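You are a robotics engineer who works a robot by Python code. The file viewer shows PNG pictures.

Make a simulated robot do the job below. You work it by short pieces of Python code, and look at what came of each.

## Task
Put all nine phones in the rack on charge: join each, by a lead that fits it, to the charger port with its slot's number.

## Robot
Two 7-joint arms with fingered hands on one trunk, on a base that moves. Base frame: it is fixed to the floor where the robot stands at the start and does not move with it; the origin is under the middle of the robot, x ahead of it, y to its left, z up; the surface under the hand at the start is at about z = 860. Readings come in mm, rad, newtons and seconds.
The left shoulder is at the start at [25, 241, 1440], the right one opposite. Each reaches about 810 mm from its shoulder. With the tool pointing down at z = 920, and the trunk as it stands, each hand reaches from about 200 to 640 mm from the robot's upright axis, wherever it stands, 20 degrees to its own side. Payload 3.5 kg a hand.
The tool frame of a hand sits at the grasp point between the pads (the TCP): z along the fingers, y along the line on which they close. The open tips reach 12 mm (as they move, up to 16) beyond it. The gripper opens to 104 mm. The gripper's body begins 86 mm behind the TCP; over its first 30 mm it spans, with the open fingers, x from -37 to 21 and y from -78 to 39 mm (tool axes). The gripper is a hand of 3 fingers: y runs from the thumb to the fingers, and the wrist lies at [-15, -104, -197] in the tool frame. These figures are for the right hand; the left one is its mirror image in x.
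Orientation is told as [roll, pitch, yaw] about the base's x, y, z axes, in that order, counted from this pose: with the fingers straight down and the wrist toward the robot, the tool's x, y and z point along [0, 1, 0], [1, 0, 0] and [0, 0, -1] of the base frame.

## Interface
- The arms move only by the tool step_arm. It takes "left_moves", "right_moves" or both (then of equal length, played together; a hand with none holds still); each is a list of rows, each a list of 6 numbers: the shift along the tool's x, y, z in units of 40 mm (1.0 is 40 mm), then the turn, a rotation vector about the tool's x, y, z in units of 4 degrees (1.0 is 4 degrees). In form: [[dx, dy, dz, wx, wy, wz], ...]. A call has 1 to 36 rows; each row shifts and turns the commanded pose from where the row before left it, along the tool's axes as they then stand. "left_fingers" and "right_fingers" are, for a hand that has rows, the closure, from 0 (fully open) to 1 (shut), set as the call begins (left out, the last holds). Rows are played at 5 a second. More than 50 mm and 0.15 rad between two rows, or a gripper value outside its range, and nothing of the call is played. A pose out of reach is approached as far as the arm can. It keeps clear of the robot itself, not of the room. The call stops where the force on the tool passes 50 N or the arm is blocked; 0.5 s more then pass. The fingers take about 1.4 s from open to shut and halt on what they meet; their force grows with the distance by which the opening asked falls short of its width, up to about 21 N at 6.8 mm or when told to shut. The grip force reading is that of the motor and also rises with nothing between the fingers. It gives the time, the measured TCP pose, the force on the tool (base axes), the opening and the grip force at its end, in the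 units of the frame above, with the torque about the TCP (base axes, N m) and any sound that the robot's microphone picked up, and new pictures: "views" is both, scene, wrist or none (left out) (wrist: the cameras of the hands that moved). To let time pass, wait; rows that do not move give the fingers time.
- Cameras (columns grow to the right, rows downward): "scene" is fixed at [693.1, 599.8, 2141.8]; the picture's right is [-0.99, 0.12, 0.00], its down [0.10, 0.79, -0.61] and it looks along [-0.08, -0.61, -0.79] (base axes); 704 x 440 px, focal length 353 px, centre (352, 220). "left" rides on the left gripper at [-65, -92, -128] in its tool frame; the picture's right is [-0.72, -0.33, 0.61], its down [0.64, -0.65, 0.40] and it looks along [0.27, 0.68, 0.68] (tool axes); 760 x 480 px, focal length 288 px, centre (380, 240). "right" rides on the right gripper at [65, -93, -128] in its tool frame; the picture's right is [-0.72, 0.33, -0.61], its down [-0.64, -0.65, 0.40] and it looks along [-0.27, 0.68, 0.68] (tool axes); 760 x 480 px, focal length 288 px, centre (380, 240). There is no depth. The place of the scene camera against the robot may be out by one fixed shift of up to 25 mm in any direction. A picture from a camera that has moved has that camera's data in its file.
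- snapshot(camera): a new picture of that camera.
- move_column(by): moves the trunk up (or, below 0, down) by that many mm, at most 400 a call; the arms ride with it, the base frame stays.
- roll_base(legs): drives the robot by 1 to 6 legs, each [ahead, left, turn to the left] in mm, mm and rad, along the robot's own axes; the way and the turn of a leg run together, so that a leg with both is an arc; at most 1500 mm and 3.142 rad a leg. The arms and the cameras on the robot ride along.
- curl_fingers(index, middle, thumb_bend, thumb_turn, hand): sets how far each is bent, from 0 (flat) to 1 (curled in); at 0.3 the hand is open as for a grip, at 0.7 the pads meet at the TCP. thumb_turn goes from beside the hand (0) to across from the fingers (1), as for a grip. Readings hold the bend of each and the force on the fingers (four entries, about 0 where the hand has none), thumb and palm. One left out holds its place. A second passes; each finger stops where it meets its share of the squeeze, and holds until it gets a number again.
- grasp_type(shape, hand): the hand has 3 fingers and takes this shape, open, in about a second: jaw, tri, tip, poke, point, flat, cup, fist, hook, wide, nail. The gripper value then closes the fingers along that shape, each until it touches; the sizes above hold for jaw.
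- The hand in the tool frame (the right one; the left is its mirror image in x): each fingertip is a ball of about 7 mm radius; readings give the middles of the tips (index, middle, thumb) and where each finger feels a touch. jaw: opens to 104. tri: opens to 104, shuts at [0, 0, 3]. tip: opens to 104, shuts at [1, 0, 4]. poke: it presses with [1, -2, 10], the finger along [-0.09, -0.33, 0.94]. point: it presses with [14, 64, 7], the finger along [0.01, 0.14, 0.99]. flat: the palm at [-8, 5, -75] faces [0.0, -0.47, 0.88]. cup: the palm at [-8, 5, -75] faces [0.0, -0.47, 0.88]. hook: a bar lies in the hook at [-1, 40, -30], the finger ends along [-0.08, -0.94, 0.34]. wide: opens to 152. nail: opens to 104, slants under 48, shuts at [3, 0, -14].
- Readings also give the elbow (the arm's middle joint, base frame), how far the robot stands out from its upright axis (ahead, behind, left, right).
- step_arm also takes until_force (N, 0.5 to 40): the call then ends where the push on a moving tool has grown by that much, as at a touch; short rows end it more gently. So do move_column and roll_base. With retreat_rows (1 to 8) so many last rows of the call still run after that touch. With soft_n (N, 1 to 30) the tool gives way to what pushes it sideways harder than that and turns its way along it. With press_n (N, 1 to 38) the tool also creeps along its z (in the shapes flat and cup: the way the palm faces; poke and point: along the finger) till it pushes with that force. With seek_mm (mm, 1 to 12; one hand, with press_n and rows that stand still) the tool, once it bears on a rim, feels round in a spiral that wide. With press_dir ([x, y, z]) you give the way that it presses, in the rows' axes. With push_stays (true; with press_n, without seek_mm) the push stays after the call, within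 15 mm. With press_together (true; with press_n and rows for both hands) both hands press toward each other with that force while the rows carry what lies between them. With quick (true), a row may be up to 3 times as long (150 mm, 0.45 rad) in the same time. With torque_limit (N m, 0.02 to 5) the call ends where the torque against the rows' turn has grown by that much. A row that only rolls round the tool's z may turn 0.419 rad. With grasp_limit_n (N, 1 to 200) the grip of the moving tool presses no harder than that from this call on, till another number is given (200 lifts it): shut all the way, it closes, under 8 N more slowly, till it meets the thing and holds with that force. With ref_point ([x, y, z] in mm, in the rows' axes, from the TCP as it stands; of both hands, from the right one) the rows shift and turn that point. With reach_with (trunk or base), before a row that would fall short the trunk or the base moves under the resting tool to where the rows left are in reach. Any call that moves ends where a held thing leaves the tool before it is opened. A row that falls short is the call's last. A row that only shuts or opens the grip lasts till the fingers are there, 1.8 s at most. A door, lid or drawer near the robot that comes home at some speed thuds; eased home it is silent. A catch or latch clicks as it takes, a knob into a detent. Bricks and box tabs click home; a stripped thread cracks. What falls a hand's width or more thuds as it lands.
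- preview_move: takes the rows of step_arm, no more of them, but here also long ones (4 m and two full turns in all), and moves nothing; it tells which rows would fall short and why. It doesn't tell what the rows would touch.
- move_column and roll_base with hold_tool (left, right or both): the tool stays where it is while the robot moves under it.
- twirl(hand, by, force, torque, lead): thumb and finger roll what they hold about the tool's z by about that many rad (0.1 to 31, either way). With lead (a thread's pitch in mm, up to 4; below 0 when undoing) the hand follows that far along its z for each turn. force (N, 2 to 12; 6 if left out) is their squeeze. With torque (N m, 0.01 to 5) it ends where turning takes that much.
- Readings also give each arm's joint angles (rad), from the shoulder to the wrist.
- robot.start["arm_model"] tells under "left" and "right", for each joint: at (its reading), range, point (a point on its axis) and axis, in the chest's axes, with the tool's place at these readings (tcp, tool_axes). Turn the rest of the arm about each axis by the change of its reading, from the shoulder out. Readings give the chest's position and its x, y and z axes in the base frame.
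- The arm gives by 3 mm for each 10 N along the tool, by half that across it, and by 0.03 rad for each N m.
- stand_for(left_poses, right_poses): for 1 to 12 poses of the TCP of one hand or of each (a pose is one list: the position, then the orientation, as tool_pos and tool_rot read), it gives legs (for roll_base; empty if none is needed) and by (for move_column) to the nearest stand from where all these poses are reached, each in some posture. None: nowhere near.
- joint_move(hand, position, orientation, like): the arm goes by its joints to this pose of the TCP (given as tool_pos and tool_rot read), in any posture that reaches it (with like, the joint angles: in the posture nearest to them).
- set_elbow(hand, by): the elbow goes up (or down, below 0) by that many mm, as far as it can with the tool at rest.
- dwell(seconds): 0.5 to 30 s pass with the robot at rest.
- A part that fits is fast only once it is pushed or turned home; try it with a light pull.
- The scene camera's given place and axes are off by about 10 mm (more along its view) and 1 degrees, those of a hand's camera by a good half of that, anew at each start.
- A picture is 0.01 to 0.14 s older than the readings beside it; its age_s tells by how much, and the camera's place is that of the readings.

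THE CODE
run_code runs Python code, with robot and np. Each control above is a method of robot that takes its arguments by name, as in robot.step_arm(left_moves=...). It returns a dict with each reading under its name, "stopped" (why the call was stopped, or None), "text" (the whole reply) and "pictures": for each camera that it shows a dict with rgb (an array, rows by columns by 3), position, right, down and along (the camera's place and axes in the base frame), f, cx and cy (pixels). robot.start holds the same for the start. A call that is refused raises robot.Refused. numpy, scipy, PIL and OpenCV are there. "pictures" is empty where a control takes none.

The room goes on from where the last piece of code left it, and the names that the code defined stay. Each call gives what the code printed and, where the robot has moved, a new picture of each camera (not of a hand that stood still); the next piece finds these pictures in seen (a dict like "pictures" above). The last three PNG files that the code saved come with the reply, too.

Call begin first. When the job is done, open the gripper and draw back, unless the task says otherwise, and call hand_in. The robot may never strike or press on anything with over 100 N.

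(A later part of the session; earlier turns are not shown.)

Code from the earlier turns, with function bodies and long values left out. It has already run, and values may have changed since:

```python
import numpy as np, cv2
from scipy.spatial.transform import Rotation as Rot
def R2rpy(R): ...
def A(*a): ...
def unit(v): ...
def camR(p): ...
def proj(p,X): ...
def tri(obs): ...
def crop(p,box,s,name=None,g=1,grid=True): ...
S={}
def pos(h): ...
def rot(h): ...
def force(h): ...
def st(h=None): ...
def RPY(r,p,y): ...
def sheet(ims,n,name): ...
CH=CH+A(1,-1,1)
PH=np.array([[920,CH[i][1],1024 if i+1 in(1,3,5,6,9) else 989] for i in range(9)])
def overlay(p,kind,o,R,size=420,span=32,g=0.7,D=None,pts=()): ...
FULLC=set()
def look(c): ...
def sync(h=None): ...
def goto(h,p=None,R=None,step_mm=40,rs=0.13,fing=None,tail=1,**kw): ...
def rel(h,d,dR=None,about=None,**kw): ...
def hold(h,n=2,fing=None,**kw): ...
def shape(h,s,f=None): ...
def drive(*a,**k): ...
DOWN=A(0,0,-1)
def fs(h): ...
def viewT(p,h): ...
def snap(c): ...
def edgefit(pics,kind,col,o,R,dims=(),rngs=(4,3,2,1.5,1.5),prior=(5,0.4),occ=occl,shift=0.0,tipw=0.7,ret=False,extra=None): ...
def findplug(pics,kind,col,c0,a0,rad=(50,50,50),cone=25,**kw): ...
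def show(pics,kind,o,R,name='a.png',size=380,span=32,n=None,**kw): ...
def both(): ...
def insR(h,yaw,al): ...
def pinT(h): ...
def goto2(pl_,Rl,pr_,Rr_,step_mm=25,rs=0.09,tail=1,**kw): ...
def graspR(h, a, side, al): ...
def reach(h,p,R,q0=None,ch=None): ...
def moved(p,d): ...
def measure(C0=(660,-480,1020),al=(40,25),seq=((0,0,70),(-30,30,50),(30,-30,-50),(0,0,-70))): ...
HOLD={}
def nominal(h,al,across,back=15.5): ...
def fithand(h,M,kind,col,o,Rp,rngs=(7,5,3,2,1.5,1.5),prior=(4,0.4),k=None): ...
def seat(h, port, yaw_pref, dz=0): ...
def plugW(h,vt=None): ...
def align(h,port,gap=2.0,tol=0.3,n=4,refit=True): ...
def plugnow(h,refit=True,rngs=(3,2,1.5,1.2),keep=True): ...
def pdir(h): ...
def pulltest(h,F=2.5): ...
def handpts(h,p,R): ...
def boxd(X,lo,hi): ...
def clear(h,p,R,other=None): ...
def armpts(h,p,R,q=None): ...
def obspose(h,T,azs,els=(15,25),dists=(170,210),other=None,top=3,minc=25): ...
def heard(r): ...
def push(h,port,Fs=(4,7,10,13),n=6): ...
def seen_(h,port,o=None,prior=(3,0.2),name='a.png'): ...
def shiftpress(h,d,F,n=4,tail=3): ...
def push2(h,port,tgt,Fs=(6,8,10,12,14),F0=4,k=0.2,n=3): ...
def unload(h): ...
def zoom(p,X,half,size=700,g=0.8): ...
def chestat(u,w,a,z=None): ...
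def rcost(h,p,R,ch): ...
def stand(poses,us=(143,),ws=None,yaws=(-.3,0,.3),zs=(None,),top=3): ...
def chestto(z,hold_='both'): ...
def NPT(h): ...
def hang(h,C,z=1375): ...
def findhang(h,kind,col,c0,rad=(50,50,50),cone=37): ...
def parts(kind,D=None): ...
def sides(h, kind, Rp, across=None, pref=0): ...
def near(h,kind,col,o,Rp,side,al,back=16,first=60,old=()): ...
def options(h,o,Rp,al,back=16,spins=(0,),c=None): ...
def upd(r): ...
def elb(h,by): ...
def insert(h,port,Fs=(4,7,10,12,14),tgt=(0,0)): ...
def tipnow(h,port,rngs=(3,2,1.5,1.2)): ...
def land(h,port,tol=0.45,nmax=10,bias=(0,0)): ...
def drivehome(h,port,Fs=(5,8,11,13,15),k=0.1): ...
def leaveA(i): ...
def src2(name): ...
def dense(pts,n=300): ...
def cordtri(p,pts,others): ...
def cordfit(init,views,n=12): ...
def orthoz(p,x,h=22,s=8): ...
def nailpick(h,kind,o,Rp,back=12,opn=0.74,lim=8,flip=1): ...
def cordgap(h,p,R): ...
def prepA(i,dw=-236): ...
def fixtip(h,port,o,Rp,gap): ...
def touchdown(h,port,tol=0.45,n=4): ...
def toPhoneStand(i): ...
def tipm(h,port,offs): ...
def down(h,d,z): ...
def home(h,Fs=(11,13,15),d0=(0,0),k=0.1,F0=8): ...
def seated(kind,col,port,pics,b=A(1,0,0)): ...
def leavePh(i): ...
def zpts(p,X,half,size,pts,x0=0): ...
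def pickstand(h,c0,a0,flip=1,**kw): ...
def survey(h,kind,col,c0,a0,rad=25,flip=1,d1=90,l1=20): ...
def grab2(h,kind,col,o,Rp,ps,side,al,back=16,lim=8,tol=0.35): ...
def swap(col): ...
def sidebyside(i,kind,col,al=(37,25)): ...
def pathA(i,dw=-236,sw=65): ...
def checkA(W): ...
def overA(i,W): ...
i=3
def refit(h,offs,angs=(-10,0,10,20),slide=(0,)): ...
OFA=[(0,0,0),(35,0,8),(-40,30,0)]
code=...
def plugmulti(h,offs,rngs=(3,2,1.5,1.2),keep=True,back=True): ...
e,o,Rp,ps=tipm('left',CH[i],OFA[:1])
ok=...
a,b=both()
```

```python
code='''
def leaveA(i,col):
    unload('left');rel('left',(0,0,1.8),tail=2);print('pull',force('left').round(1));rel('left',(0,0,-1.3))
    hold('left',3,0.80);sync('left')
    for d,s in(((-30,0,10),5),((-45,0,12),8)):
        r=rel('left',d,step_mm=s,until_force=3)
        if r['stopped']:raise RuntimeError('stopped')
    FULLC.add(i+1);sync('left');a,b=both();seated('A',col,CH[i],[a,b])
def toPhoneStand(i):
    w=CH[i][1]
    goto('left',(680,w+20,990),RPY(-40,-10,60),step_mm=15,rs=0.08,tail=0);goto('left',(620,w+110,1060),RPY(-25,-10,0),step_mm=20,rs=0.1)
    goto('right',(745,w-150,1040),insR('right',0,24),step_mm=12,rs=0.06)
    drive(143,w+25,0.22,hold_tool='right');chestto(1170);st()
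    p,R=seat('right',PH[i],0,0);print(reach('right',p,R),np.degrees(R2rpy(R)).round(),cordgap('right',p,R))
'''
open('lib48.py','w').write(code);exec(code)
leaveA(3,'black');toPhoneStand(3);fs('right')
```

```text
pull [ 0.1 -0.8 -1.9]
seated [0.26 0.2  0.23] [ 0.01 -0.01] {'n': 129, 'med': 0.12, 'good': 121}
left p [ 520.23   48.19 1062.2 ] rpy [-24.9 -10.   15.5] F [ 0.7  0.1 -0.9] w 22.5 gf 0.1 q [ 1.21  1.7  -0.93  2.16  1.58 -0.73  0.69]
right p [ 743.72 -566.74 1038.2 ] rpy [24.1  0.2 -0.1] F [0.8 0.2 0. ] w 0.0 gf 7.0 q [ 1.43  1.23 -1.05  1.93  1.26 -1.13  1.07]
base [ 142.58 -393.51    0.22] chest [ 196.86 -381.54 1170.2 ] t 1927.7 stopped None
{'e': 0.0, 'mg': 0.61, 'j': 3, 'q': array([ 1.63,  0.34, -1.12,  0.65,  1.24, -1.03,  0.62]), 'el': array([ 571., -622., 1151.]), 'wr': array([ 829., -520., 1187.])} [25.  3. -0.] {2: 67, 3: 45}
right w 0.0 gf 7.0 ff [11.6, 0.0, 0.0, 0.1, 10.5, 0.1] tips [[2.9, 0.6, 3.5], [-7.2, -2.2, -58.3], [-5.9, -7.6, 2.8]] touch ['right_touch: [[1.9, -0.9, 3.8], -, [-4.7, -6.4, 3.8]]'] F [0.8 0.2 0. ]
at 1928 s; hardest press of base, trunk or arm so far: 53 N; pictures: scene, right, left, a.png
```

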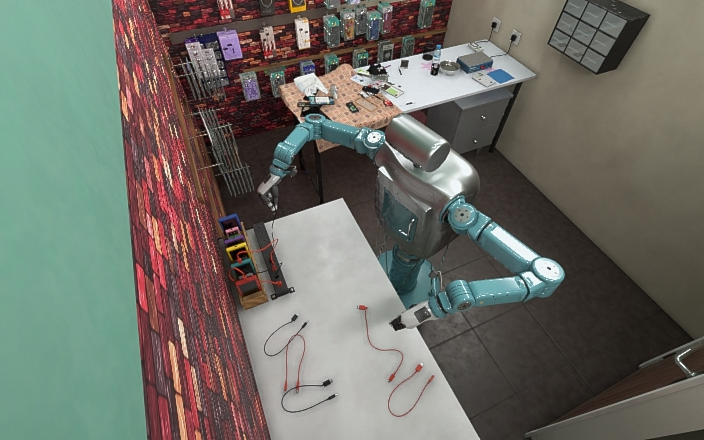

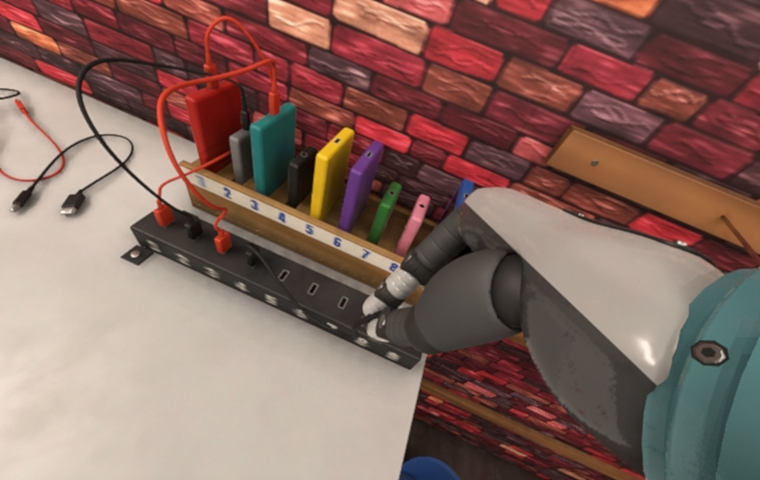

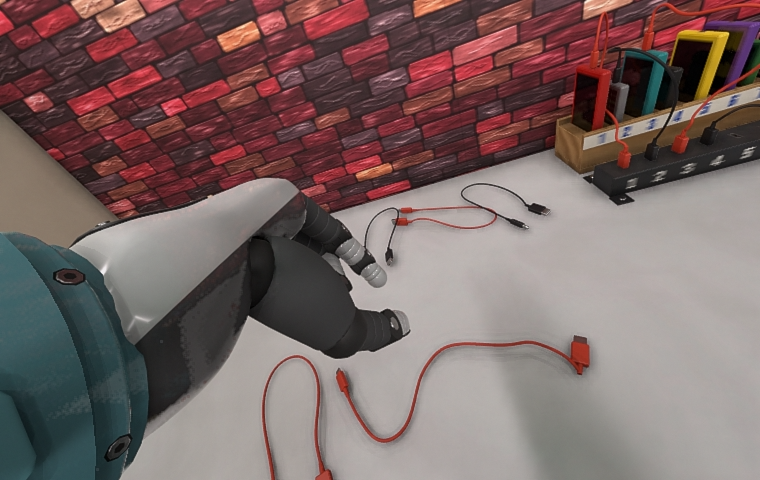

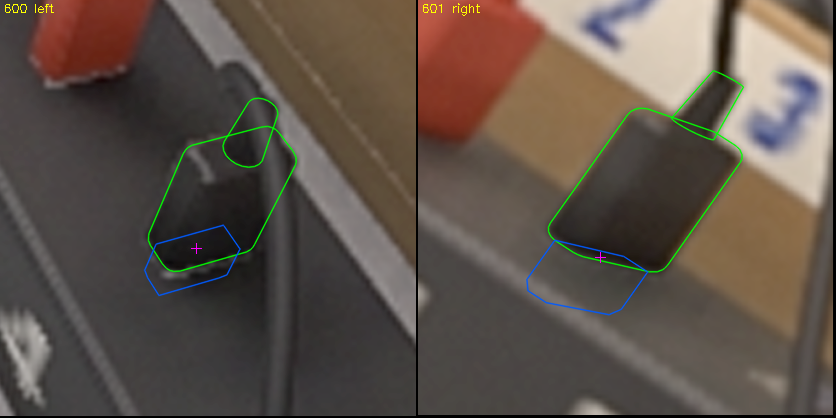

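```python
goto('left',(640,-250,1040),RPY(-25,-5,-10),step_mm=40,tail=0);goto('left',(690,-430,1010),RPY(-30,0,0),step_mm=25,tail=3)
print(cordgap('left',pos('left'),rot('left')))
a,b=both();G=pos('right')+rot('right')@pinT('right');fs('right');o,Rp=plugW('right',b['vt'])
sheet([overlay(a,'B',o,Rp,size=500,span=35),overlay(b,'B',o,Rp,size=500,span=35)],2,'a.png')
```

```text
{2: 83, 3: 31}
right w 0.0 gf 6.8 ff [11.6, 0.1, 0.0, 0.0, 10.5, 0.1] tips [[2.9, 0.6, 3.5], [-7.2, -2.2, -58.3], [-7.1, -8.4, 2.1]] touch ['right_touch: [[1.3, 0.5, 3.7], -, [-4.4, -6.5, 3.8]]'] F [ 0.1  0.7 -0.2]
at 1932 s; hardest press of base, trunk or arm so far: 53 N; pictures: scene, left, a.png
```

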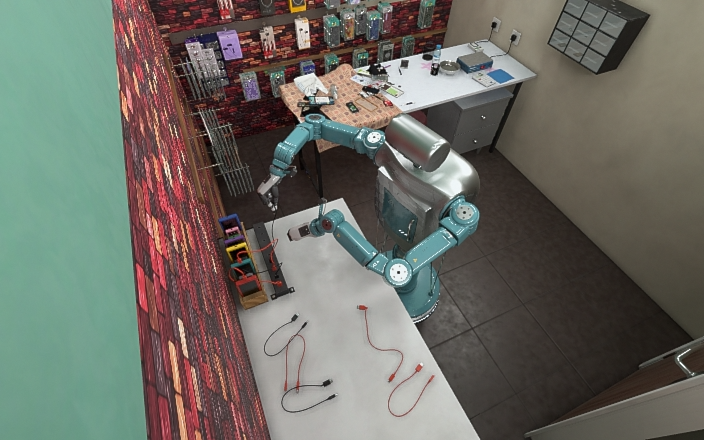

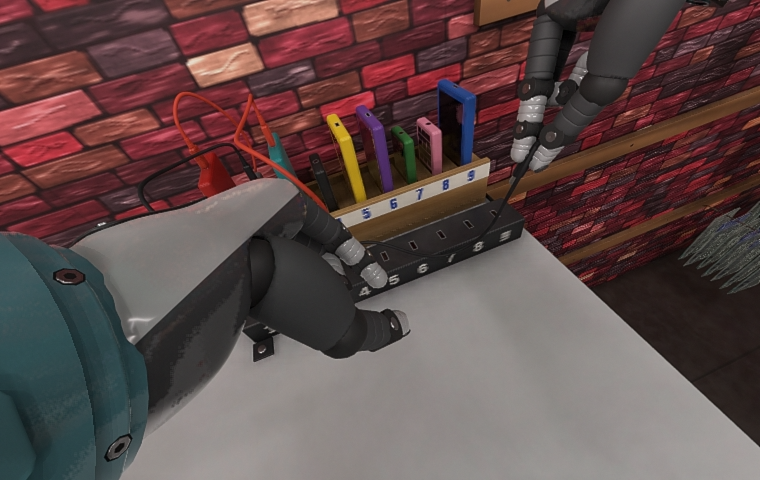

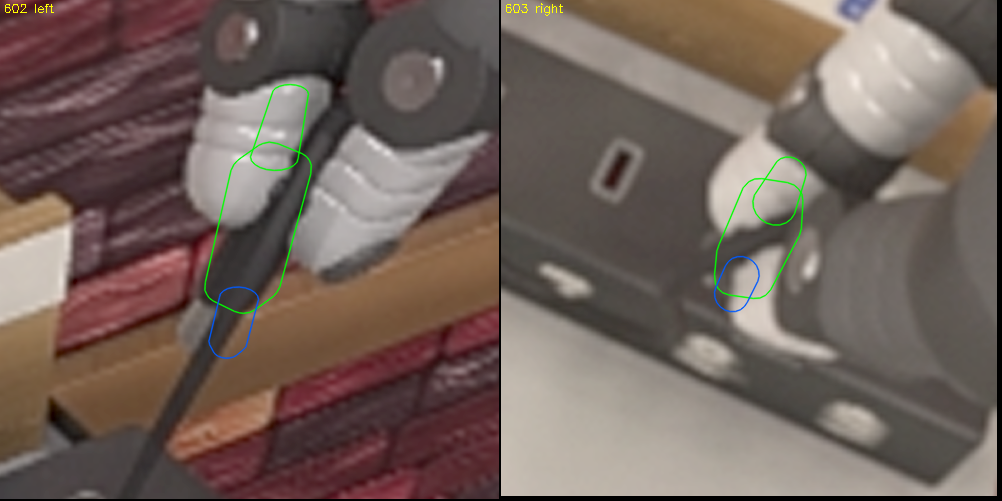

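```python
goto2((660,-400,990),RPY(-30,0,0),(715,-555,935),insR('right',0,24),step_mm=25);fs('right')
hold('right',3,1.0,grasp_limit_n=3.5);fs('right');hold('right',5,1.0);fs('right')
a,b=both();o,Rp=plugW('right',b['vt'])
sheet([overlay(a,'B',o,Rp,size=500,span=35),overlay(b,'B',o,Rp,size=500,span=35)],2,'a.png')
```

```text
right w 0.0 gf 7.2 ff [11.8, 0.0, 0.0, 0.1, 10.5, 0.0] tips [[2.9, 0.6, 3.5], [-7.2, -2.2, -58.3], [-6.7, -7.1, 2.7]] touch ['right_touch: [[1.4, 0.1, 4.2], -, [-5.3, -5.4, 2.9]]'] F [ 0.3 -0.6  1. ]
right w 0.0 gf 3.1 ff [9.6, 0.1, 0.0, 0.1, 8.6, 0.0] tips [[1.7, 1.1, 3.3], [-8.8, -3.1, -55.8], [-7.4, -6.4, 3.9]] touch ['right_touch: [[0.7, 0.8, 3.4], -, [-4.9, -5.7, 1.7]]'] F [-0.3 -0.   0.3]
right w 0.0 gf 3.5 ff [9.3, 0.0, 0.1, 0.1, 8.6, 0.0] tips [[1.7, 1.1, 3.3], [-8.3, -3.3, -54.7], [-7.4, -6.4, 3.9]] touch ['right_touch: [[1.2, 0.9, 3.5], -, [-5.6, -6.3, 0.8]]'] F [ 0.3  0.2 -0.2]
at 1936 s; hardest press of base, trunk or arm so far: 53 N; pictures: scene, right, left, a.png
```

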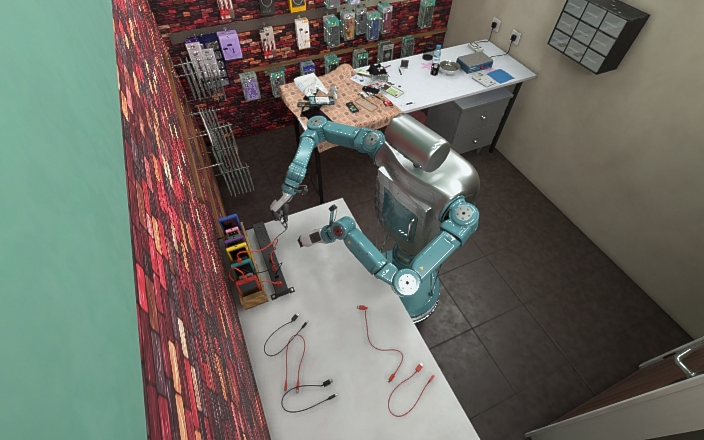

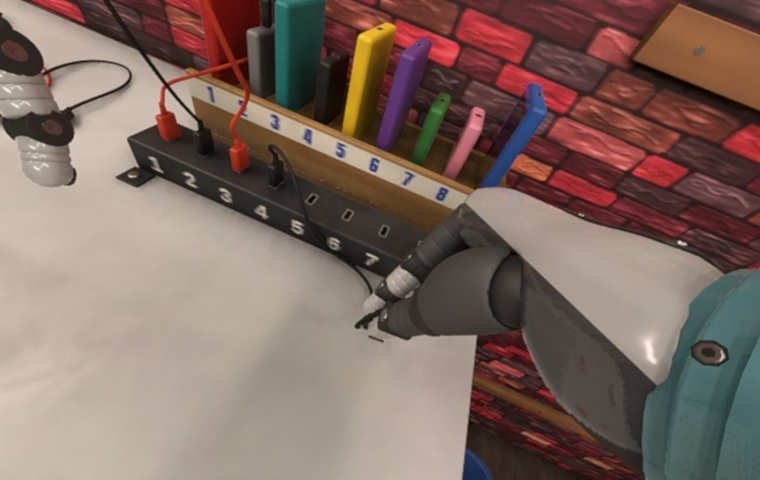

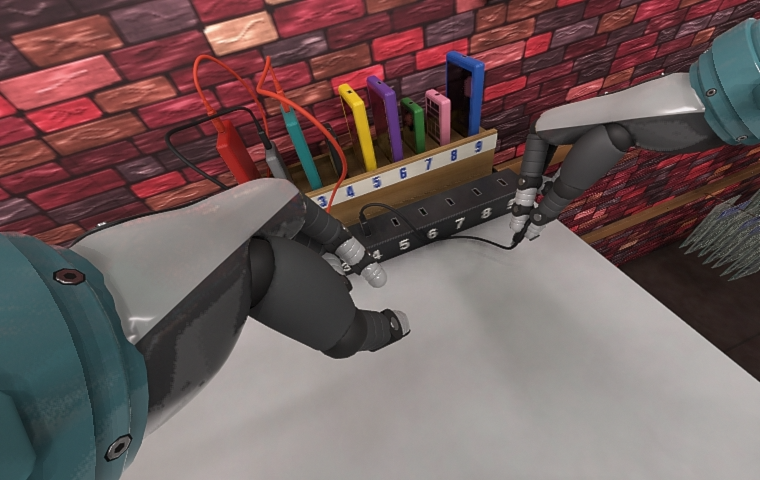

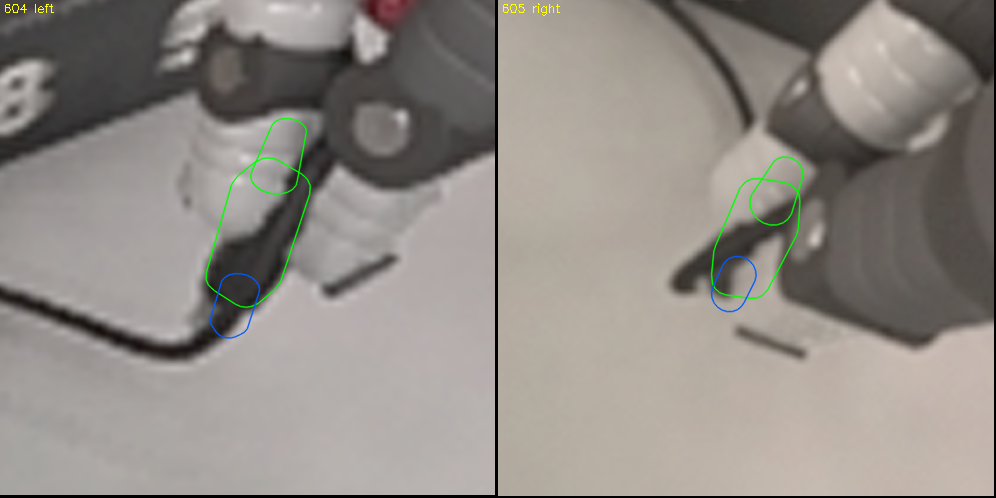

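```python
goto2((620,-380,1040),RPY(-25,0,-10),(690,-590,1050),insR('right',0,24),step_mm=15)
drive(100,-520,0,hold_tool='both');chestto(1260);fs('right')
goto('left',(690,-470,1010),RPY(-25,0,-30),step_mm=20,tail=3);a,b=both();V=[a,b]
goto('left',(660,-450,1030),RPY(-25,0,10),step_mm=20,tail=3);V.append(look('left'));st()
sheet([crop(V[0],(380,80,680,380),2.2),crop(V[1],(230,130,430,360),2.9),crop(V[2],(380,80,680,380),2.2)],3,'a.png')
```

```text
right w 0.0 gf 3.5 ff [10.0, 0.0, 0.1, 0.0, 9.3, 0.0] tips [[1.9, 2.1, 4.6], [-8.3, -3.3, -54.7], [-6.9, -6.3, 3.9]] touch ['right_touch: [[2.8, 0.8, 3.0], -, [-5.4, -4.5, 1.7]]'] F [0.7 0.3 0.2]
left p [ 660.41 -449.16 1029.5 ] rpy [-25.   -0.3  10.1] F [-0.9  0.2 -0.3] w 22.5 gf 0.1 q [ 1.18  0.56 -1.13  1.81  0.67 -1.26  1.45]
right p [ 689.35 -589.31 1049.8 ] rpy [24.1  0.1  0.1] F [ 0.4 -0.4 -1. ] w 0.0 gf 3.6 q [ 1.34  0.57 -1.24  1.62  0.93 -1.08  1.2 ]
base [  96.58 -522.26    0.01] chest [ 131.75 -521.76 1260.6 ] t 1950.1 stopped None
at 1950 s; hardest press of base, trunk or arm so far: 53 N; pictures: scene, right, left, a.png
```

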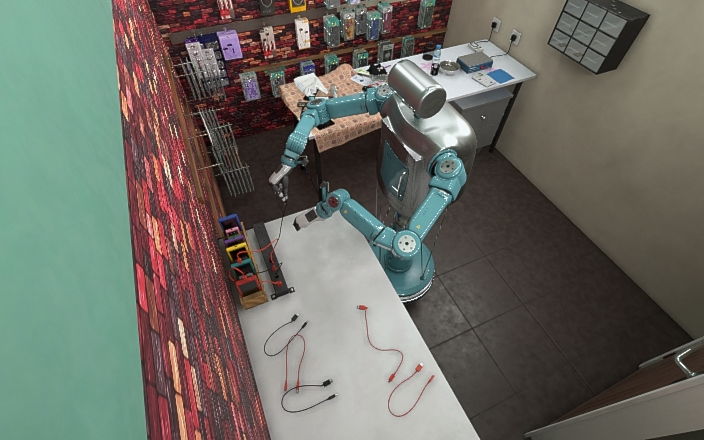

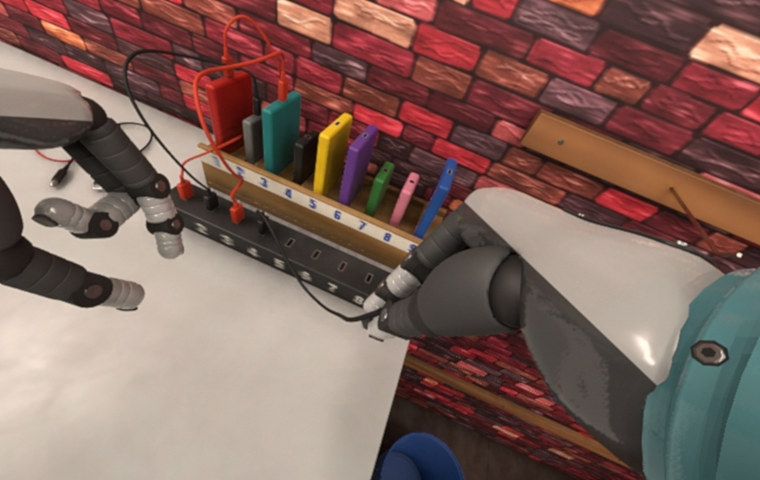

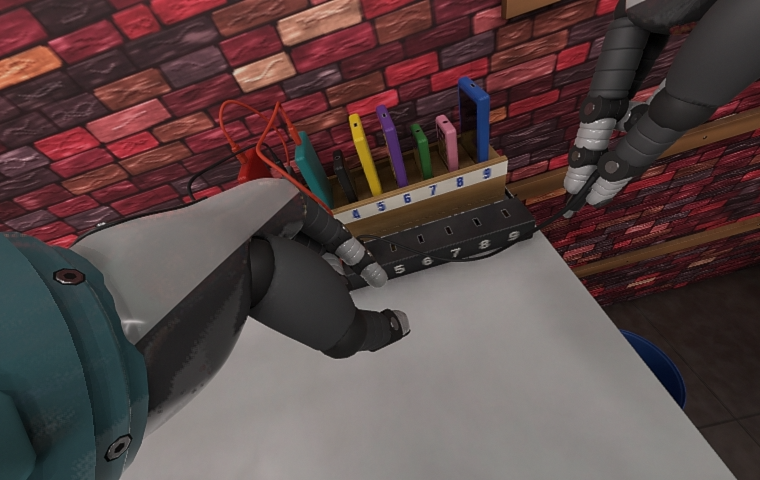

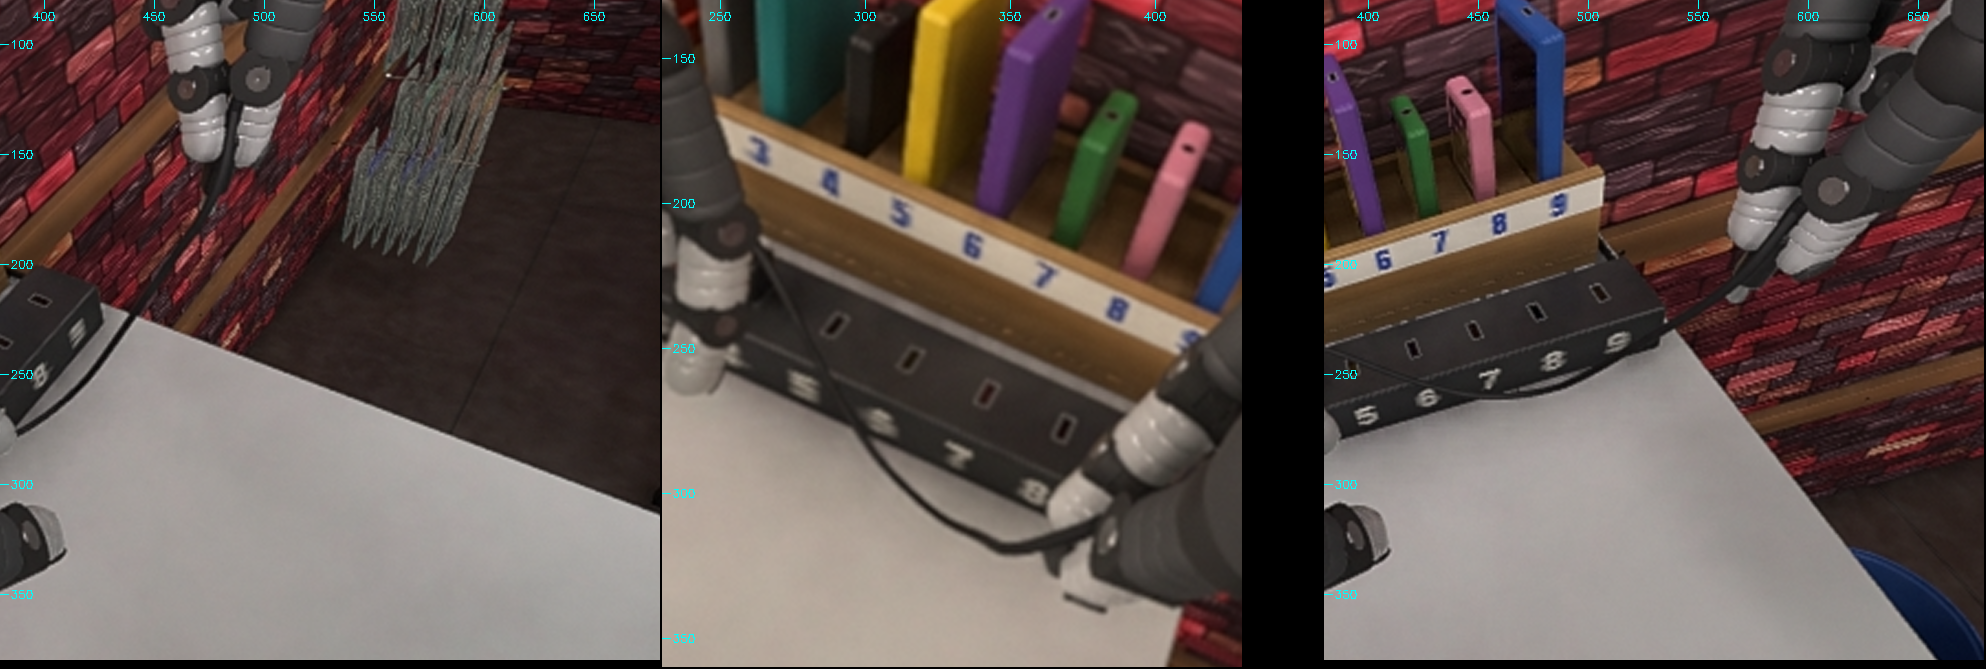

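```python
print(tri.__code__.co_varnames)
def tri2(pp):
    M_=np.zeros((3,3));v=np.zeros(3)
    for p,uv in pp:
        d=unit(camR(p)@A((uv[0]-p['cx'])/p['f'],(uv[1]-p['cy'])/p['f'],1));Q=np.eye(3)-np.outer(d,d);M_+=Q;v+=Q@p['position']
    return np.linalg.solve(M_,v)
hg=tri2([(V[0],(487,122)),(V[1],(385,305)),(V[2],(597,172))]);print(hg)
c4=cordfit([CH[3]+A(0,0,33),(805,-435,945),(765,-490,950),(720,-540,975),(695,-575,1020),hg],[(V[0],[(482,150),(470,180),(450,208),(435,232),(415,258),(390,275)]),(V[1],[(263,215),(277,240),(290,266),(305,288),(325,308),(348,319),(368,314)]),(V[2],[(390,242),(415,249),(445,258),(470,260),(495,253),(520,238),(545,222),(570,203),(585,185)])],n=12)
D=dense(c4,300);s_=np.r_[0,np.cumsum(np.linalg.norm(np.diff(D[::-1],axis=0),axis=1))][::-1]
for L_ in(60,80,100,120):k=np.argmin(abs(s_-L_));print(L_,D[k].round(1),unit(D[k+3]-D[k-3]))
```

```text
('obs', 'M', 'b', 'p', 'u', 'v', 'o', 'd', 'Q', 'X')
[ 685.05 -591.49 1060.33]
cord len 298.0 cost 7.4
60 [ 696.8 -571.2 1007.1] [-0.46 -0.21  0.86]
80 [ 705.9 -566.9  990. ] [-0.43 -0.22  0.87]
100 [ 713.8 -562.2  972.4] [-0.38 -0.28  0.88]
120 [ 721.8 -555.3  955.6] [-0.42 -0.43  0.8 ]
at 1950 s; hardest press of base, trunk or arm so far: 53 N; pictures: none, as the robot has not moved
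```

```python
k=np.argmin(abs(s_-90));Pc=D[k];z=unit([0,-.85,-.53]);y=A(.97,-.1,.2);y=unit(y-z*(y@z));Rl=np.c_[np.cross(y,z),y,z]
pl_=Pc-Rl@pinT('left');print(reach('left',pl_,Rl),cordgap('left',pl_,Rl),round(clear('left',pl_,Rl,armpts('right',pos('right'),rot('right'),np.array(S['right_joint angles'])))))
hold('left',2,0.70)
goto('left',pl_-z*50,Rl,step_mm=15,rs=0.08,tail=2);goto('left',pl_,Rl,step_mm=8,tail=3)
a,b=both()
def drawcord(p,D,half,size):
    G=pos('left')+rot('left')@pinT('left');im=np.ascontiguousarray(zoom(p,G,half,size));c=proj(p,G)
    for X,col in [(x,(0,255,0)) for x in D[::6]]+[(G,(255,0,255))]:
        q=((proj(p,X)-c+half)*size/(2*half)).round().astype(int);cv2.circle(im,(int(q[0]),int(q[1])),2,col,-1)
    return im
sheet([drawcord(a,D,70,560),drawcord(b,D,70,560)],2,'a.png')
```

```text
{'e': 0.0, 'mg': 0.68, 'j': 1, 'q': array([ 0.92,  0.28, -0.95,  1.18,  1.41, -0.41,  0.39]), 'el': array([ 381., -219., 1072.]), 'wr': array([ 613., -374., 1055.])} {2: 120, 3: 66} 47
at 1956 s; hardest press of base, trunk or arm so far: 53 N; pictures: scene, left, a.png
```

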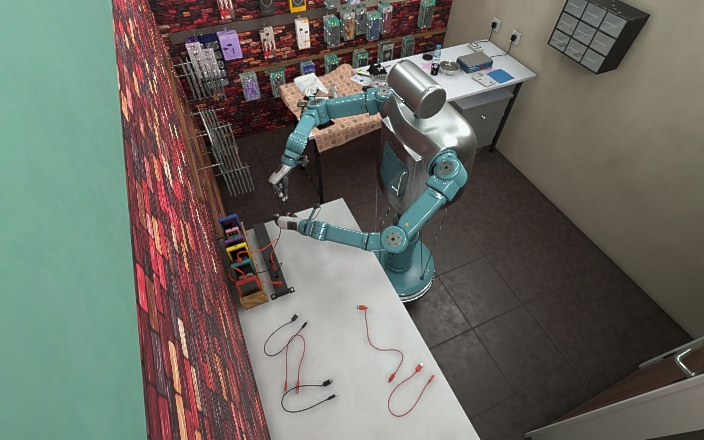

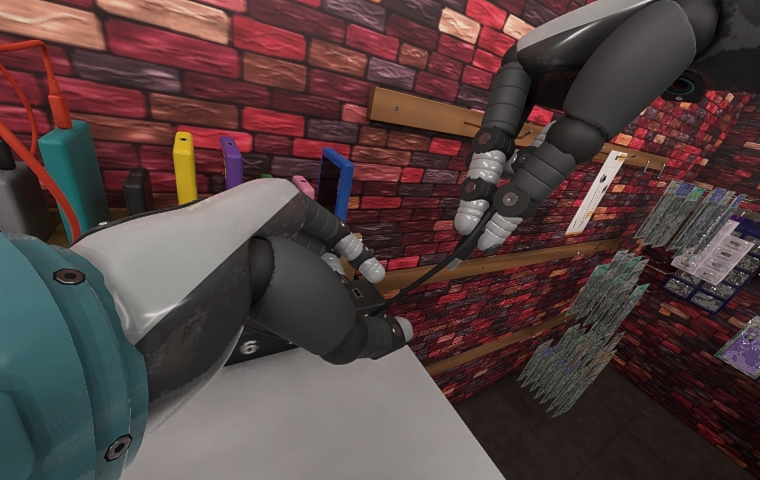

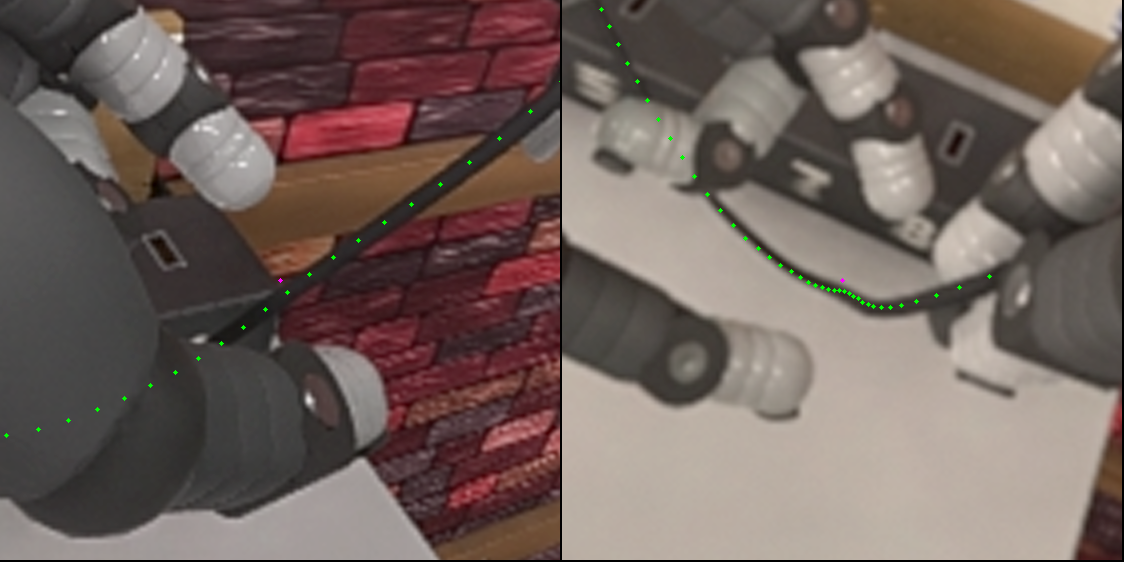

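```python
rel('left',z*1.5+A(-1,0,0),tail=2);hold('left',6,1.0,grasp_limit_n=6);fs('left');a=snap('left')
rel('left',(-12,10,0),step_mm=4,tail=2,until_force=2.5);fs('left');a2,b2=both()
G=pos('left')+rot('left')@pinT('left');sheet([zoom(a,G,60,450),zoom(a2,G,60,450),zoom(b2,G,70,450)],3,'a.png')
```

```text
left w 0.1 gf 6.5 ff [0.0, 0.0, 0.0, 0.1, 0.1, 0.0] tips [[-2.3, 5.9, 3.5], [9.3, -3.5, -55.8], [-0.9, -6.5, 4.0]] touch [] F [-1.2 -0.2  0. ]
left w 0.1 gf 5.9 ff [0.0, 0.0, 0.1, 0.1, 0.1, 0.0] tips [[-2.3, 5.9, 3.5], [9.4, -2.2, -58.8], [-0.9, -6.5, 4.0]] touch [] F [-0.5 -0.1 -0.3]
at 1961 s; hardest press of base, trunk or arm so far: 53 N; pictures: scene, left, a.png
```

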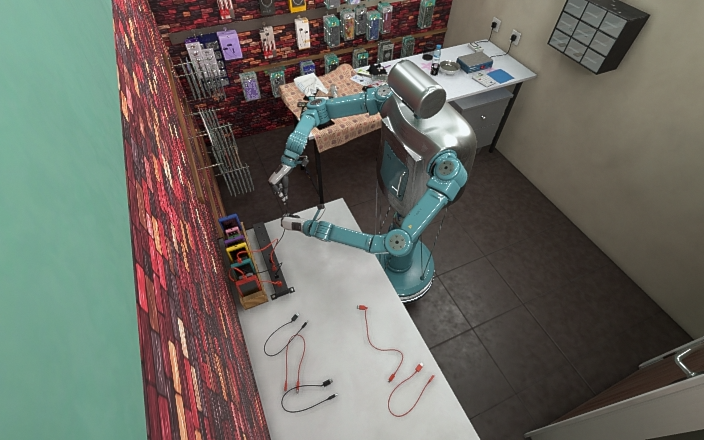

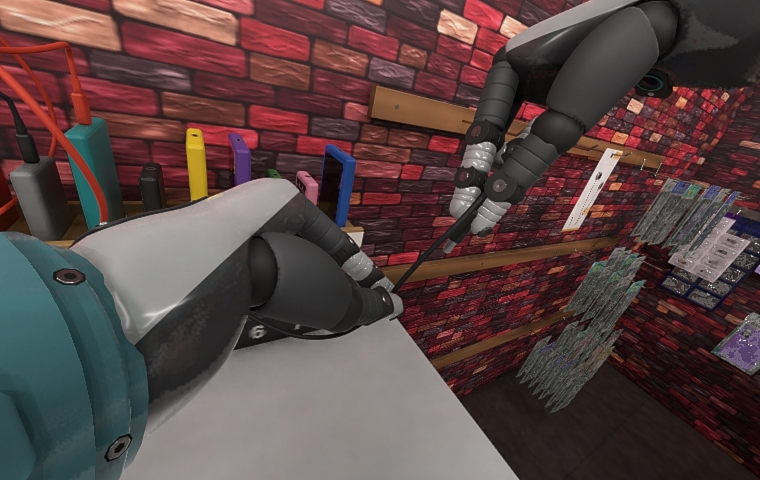

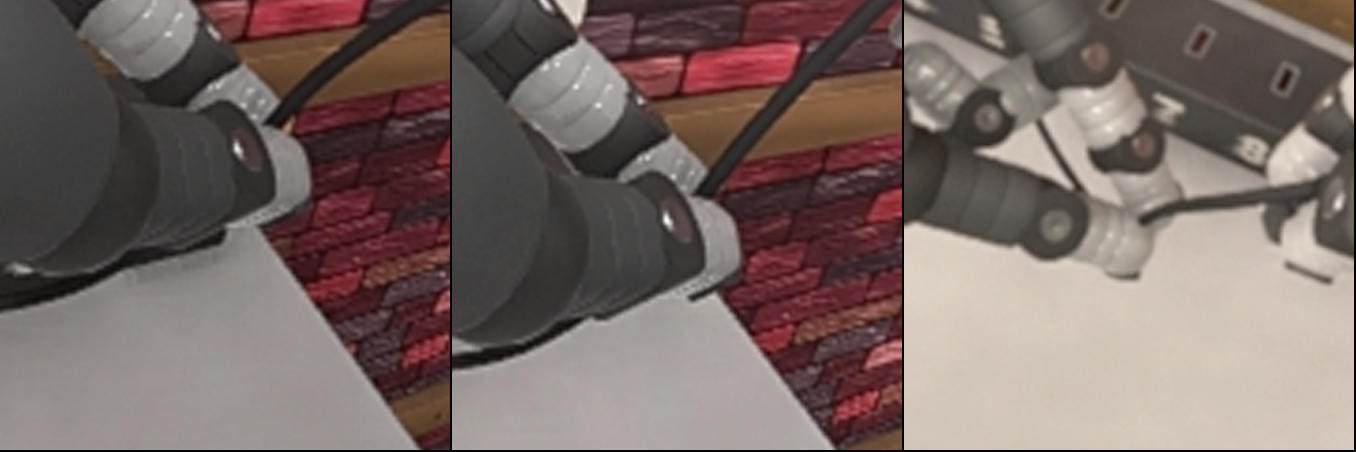

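```python
hold('left',1,1.0,grasp_limit_n=10)
Ll=(A(690,-510,1030),RPY(-25,-8,0));Rr_=(A(680,-585,1050),RPY(45,0,0));print(round(clear('left',*Ll,handpts('right',*Rr_))),cordgap('left',*Ll))
goto2(*Ll,*Rr_,step_mm=8,rs=0.05,tail=2);s1=snap('left')
hold('right',4,0.66);sync('right');rel('right',(0,-45,35),step_mm=8,tail=0);goto('right',(660,-680,1020),RPY(25,0,0),step_mm=15,tail=2);upd(robot.dwell(seconds=5))
a,b=both();G=pos('left');sheet([zoom(s1,G+A(0,-40,0),110,450),zoom(a,G+A(0,-40,-20),110,450),zoom(b,G+A(0,-40,-20),110,450)],3,'a.png')
```

```text
54 {2: 165, 3: 81}
at 1975 s; hardest press of base, trunk or arm so far: 53 N; pictures: scene, right, left, a.png
```

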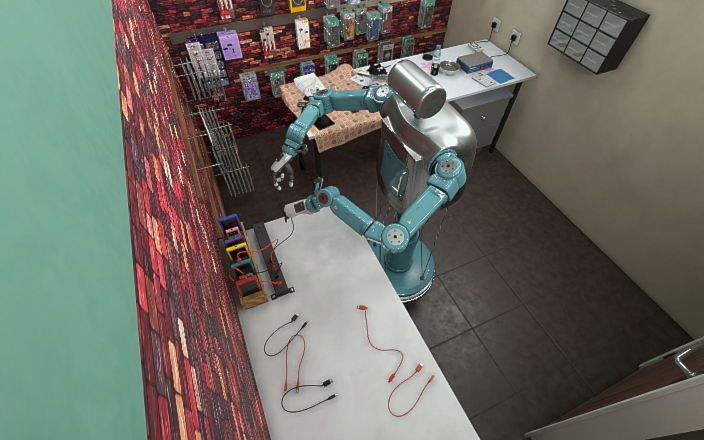

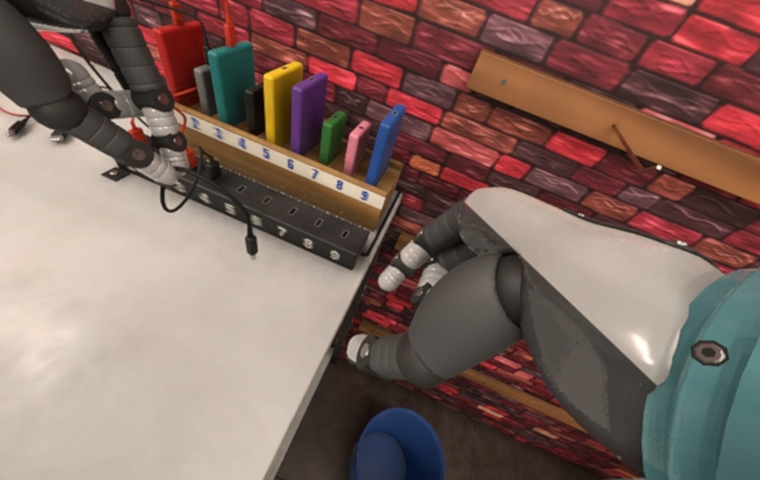

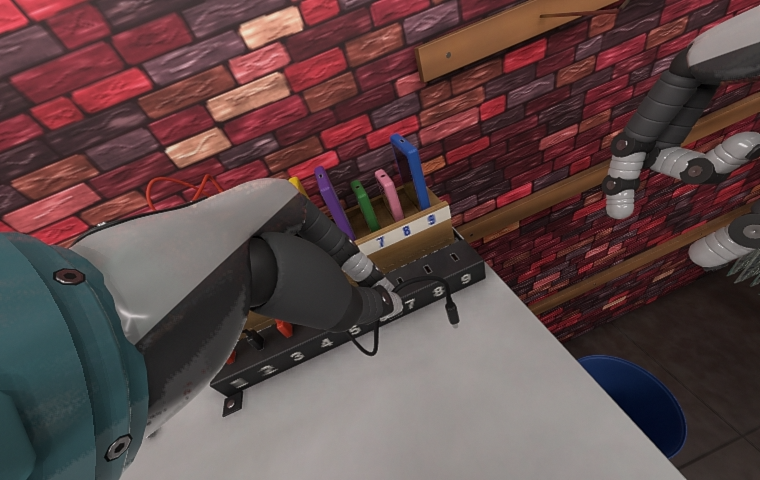

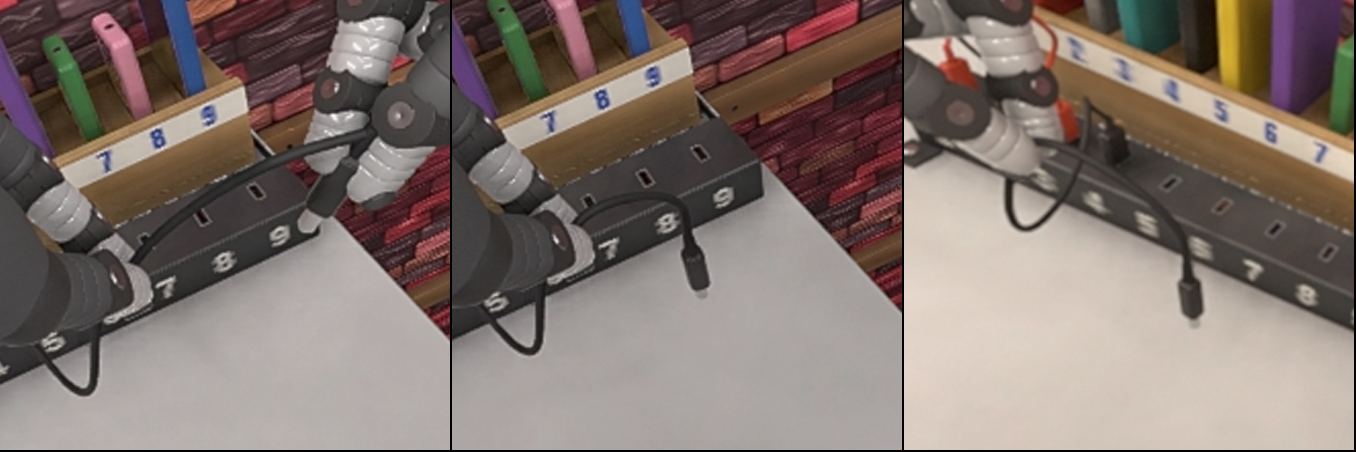

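```python
c0=tri2([(a,(452,312)),(b,(251,243))]);print(c0)
goto('right',c0+A(40,-95,5),RPY(25,0,30),step_mm=15,tail=4);c=look('right');ps=[a,b,c]
o,Rp,info=findplug(ps,'B','black',c0,DOWN,rad=(9,9,9),cone=37,shift=0.7);print(o,Rp[:,0],Rp[:,1],info)
s=sides('right','B',Rp);Rg=graspR('right',Rp[:,0],s,25);print(np.degrees(R2rpy(Rg)).round(),round(clear('right',o-16*Rp[:,0],Rg,handpts('left',pos('left'),rot('left')))))
show(ps,'B',o,Rp,size=400,span=35)
```

```text
[ 705.65 -556.58  959.46]
[ 706.32 -556.05  945.14] [ 0.01  0.   -1.  ] [-0.17 -0.99 -0.01] {'n': 189, 'med': 0.11, 'good': 189, 'sh': [[0.5, -0.4], [0.1, -0.3], [-0.6, 0.0]], 'alt': [189, 185], 'coarse': 0.93}
grasp yaw -10
[ 25.  -0. -10.] 15
at 1977 s; hardest press of base, trunk or arm so far: 53 N; pictures: scene, right, a.png
```

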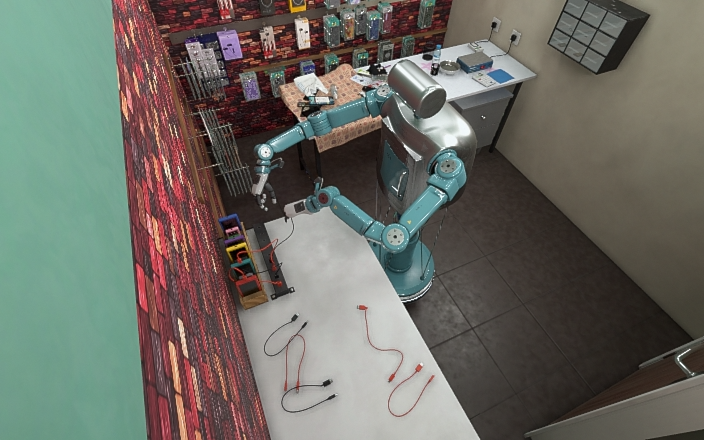

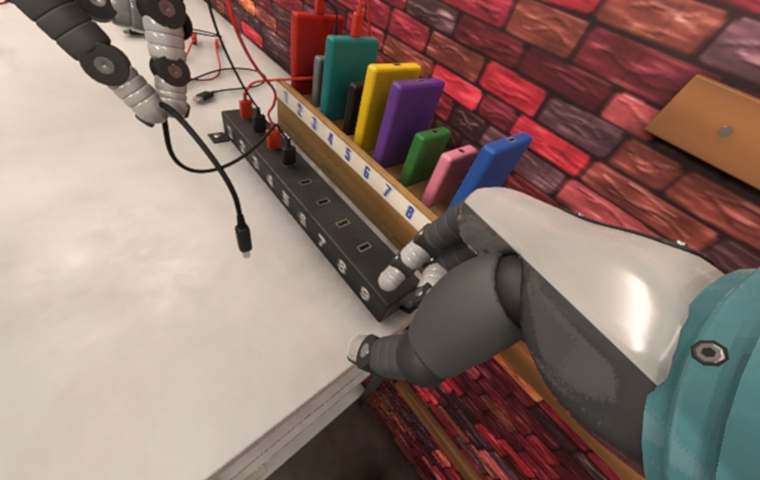

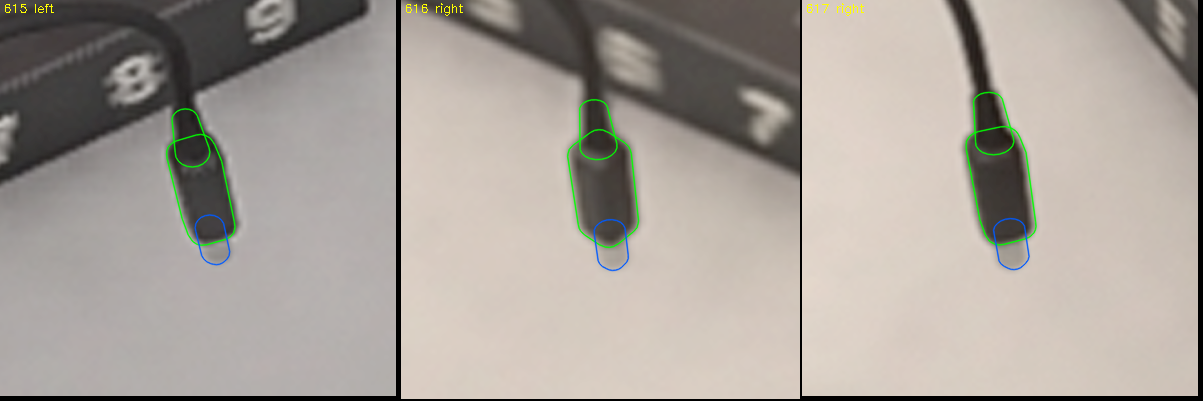

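```python
hold('right',2,0.72)
ok=grab2('right','B','black',o,Rp,ps,s,25,lim=6);print(ok)
```

```text
views {'n': 319, 'med': 0.11, 'good': 318, 'sh': [[1.4, -1.3], [0.5, -0.6], [-0.8, -0.3], [0.0, 0.4], [-0.4, 0.5]]}
off [ 9.   -0.55  5.17] moved [-0.4  0.1 -0.4] {'n': 68, 'med': 0.06, 'good': 65}
off [-0.1   0.18 -0.22] moved [-0.2  0.2 -0.4] {'n': 48, 'med': 0.05, 'good': 48}
right w 0.2 gf 3.0 ff [4.1, 0.0, 0.1, 0.0, 4.1, 0.0] tips [[2.2, 5.9, 5.2], [-8.7, -3.9, -52.0], [0.5, -6.5, 2.6]] touch ['right_touch: [[1.0, 4.2, 4.0], -, [0.8, -5.3, 3.5]]'] F [-0.2  0.1  0.4]
right w 0.2 gf 5.8 ff [7.2, 0.0, 0.0, 0.0, 7.2, 0.0] tips [[2.2, 5.0, 4.7], [-8.4, -2.0, -57.5], [0.5, -6.5, 2.6]] touch ['right_touch: [[2.4, 4.2, 4.6], -, [-0.3, -4.9, 3.4]]'] F [ 0.2 -0.8 -0.3]
True
at 1988 s; hardest press of base, trunk or arm so far: 53 N; pictures: scene, right, a.png
```

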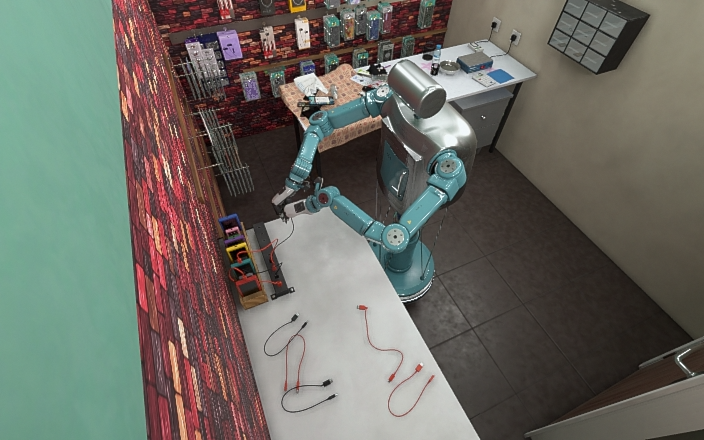

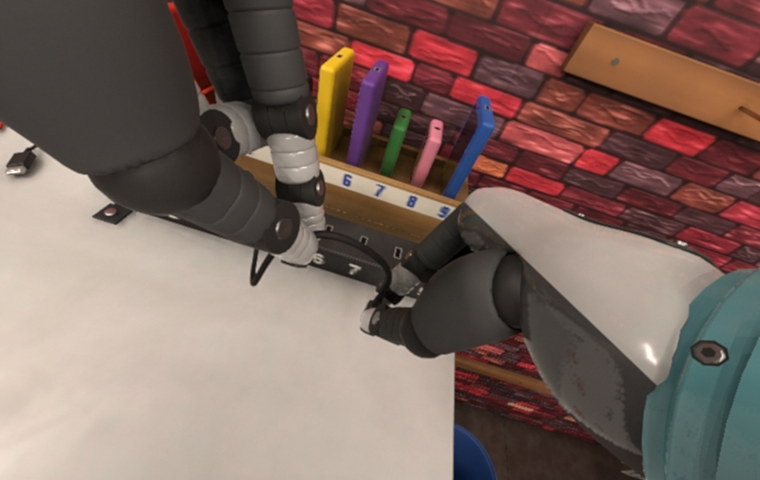

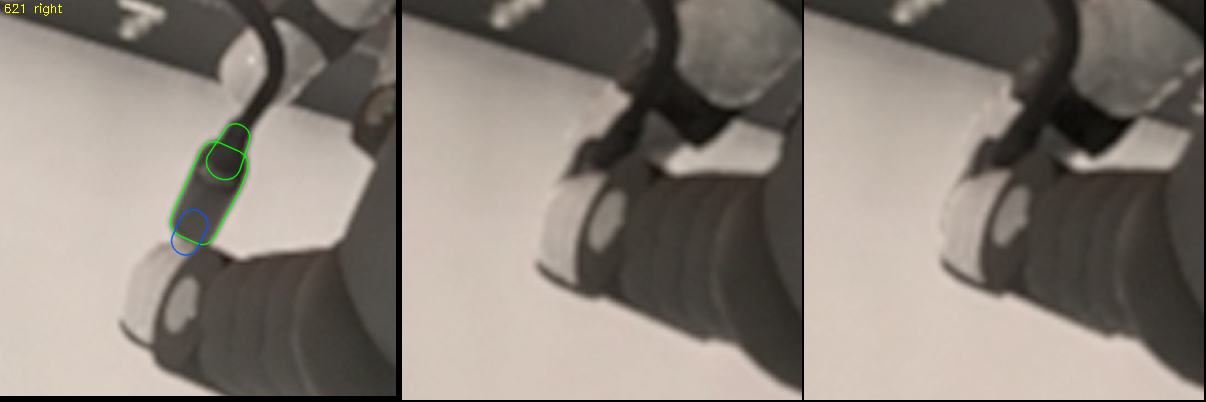

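```python
hold('right',3,0.72);shape('right','tip',0.72);upd(robot.dwell(seconds=6))
b=look('right');o2,R2,i2=edgefit([b],'B','black',o,Rp,prior=(1.5,0.1),rngs=(6,4,3,2,1.5));d=o2-16*R2[:,0]-(b['vt'][0]+b['vt'][1]@pinT('right'));print(b['vt'][1].T@d,R2[:,0],R2[:,1],i2)
rel('right',d,step_mm=4,tail=3)
hold('right',4,1.0,grasp_limit_n=8.5);fs('right');a,b2=both()
G=o2-12*R2[:,0];sheet([overlay(b,'B',o2,R2,size=400,span=35),zoom(a,G,30,400),zoom(b2,G,45,400)],3,'a.png')
```

```text
[ 1.86 -1.8  -2.17] [ 0.08  0.02 -1.  ] [-0.11 -0.99 -0.03] {'n': 46, 'med': 0.15, 'good': 39}
right w 0.0 gf 8.4 ff [8.3, 0.1, 0.0, 0.0, 8.4, 0.0] tips [[1.2, 6.6, 4.0], [-8.6, -4.6, -53.3], [-0.6, -8.7, 2.0]] touch ['right_touch: [[1.0, 4.2, 3.5], -, [-0.3, -3.5, 2.5]]'] F [-0.3  0.4 -0.7]
at 2005 s; hardest press of base, trunk or arm so far: 53 N; pictures: scene, a.png
```

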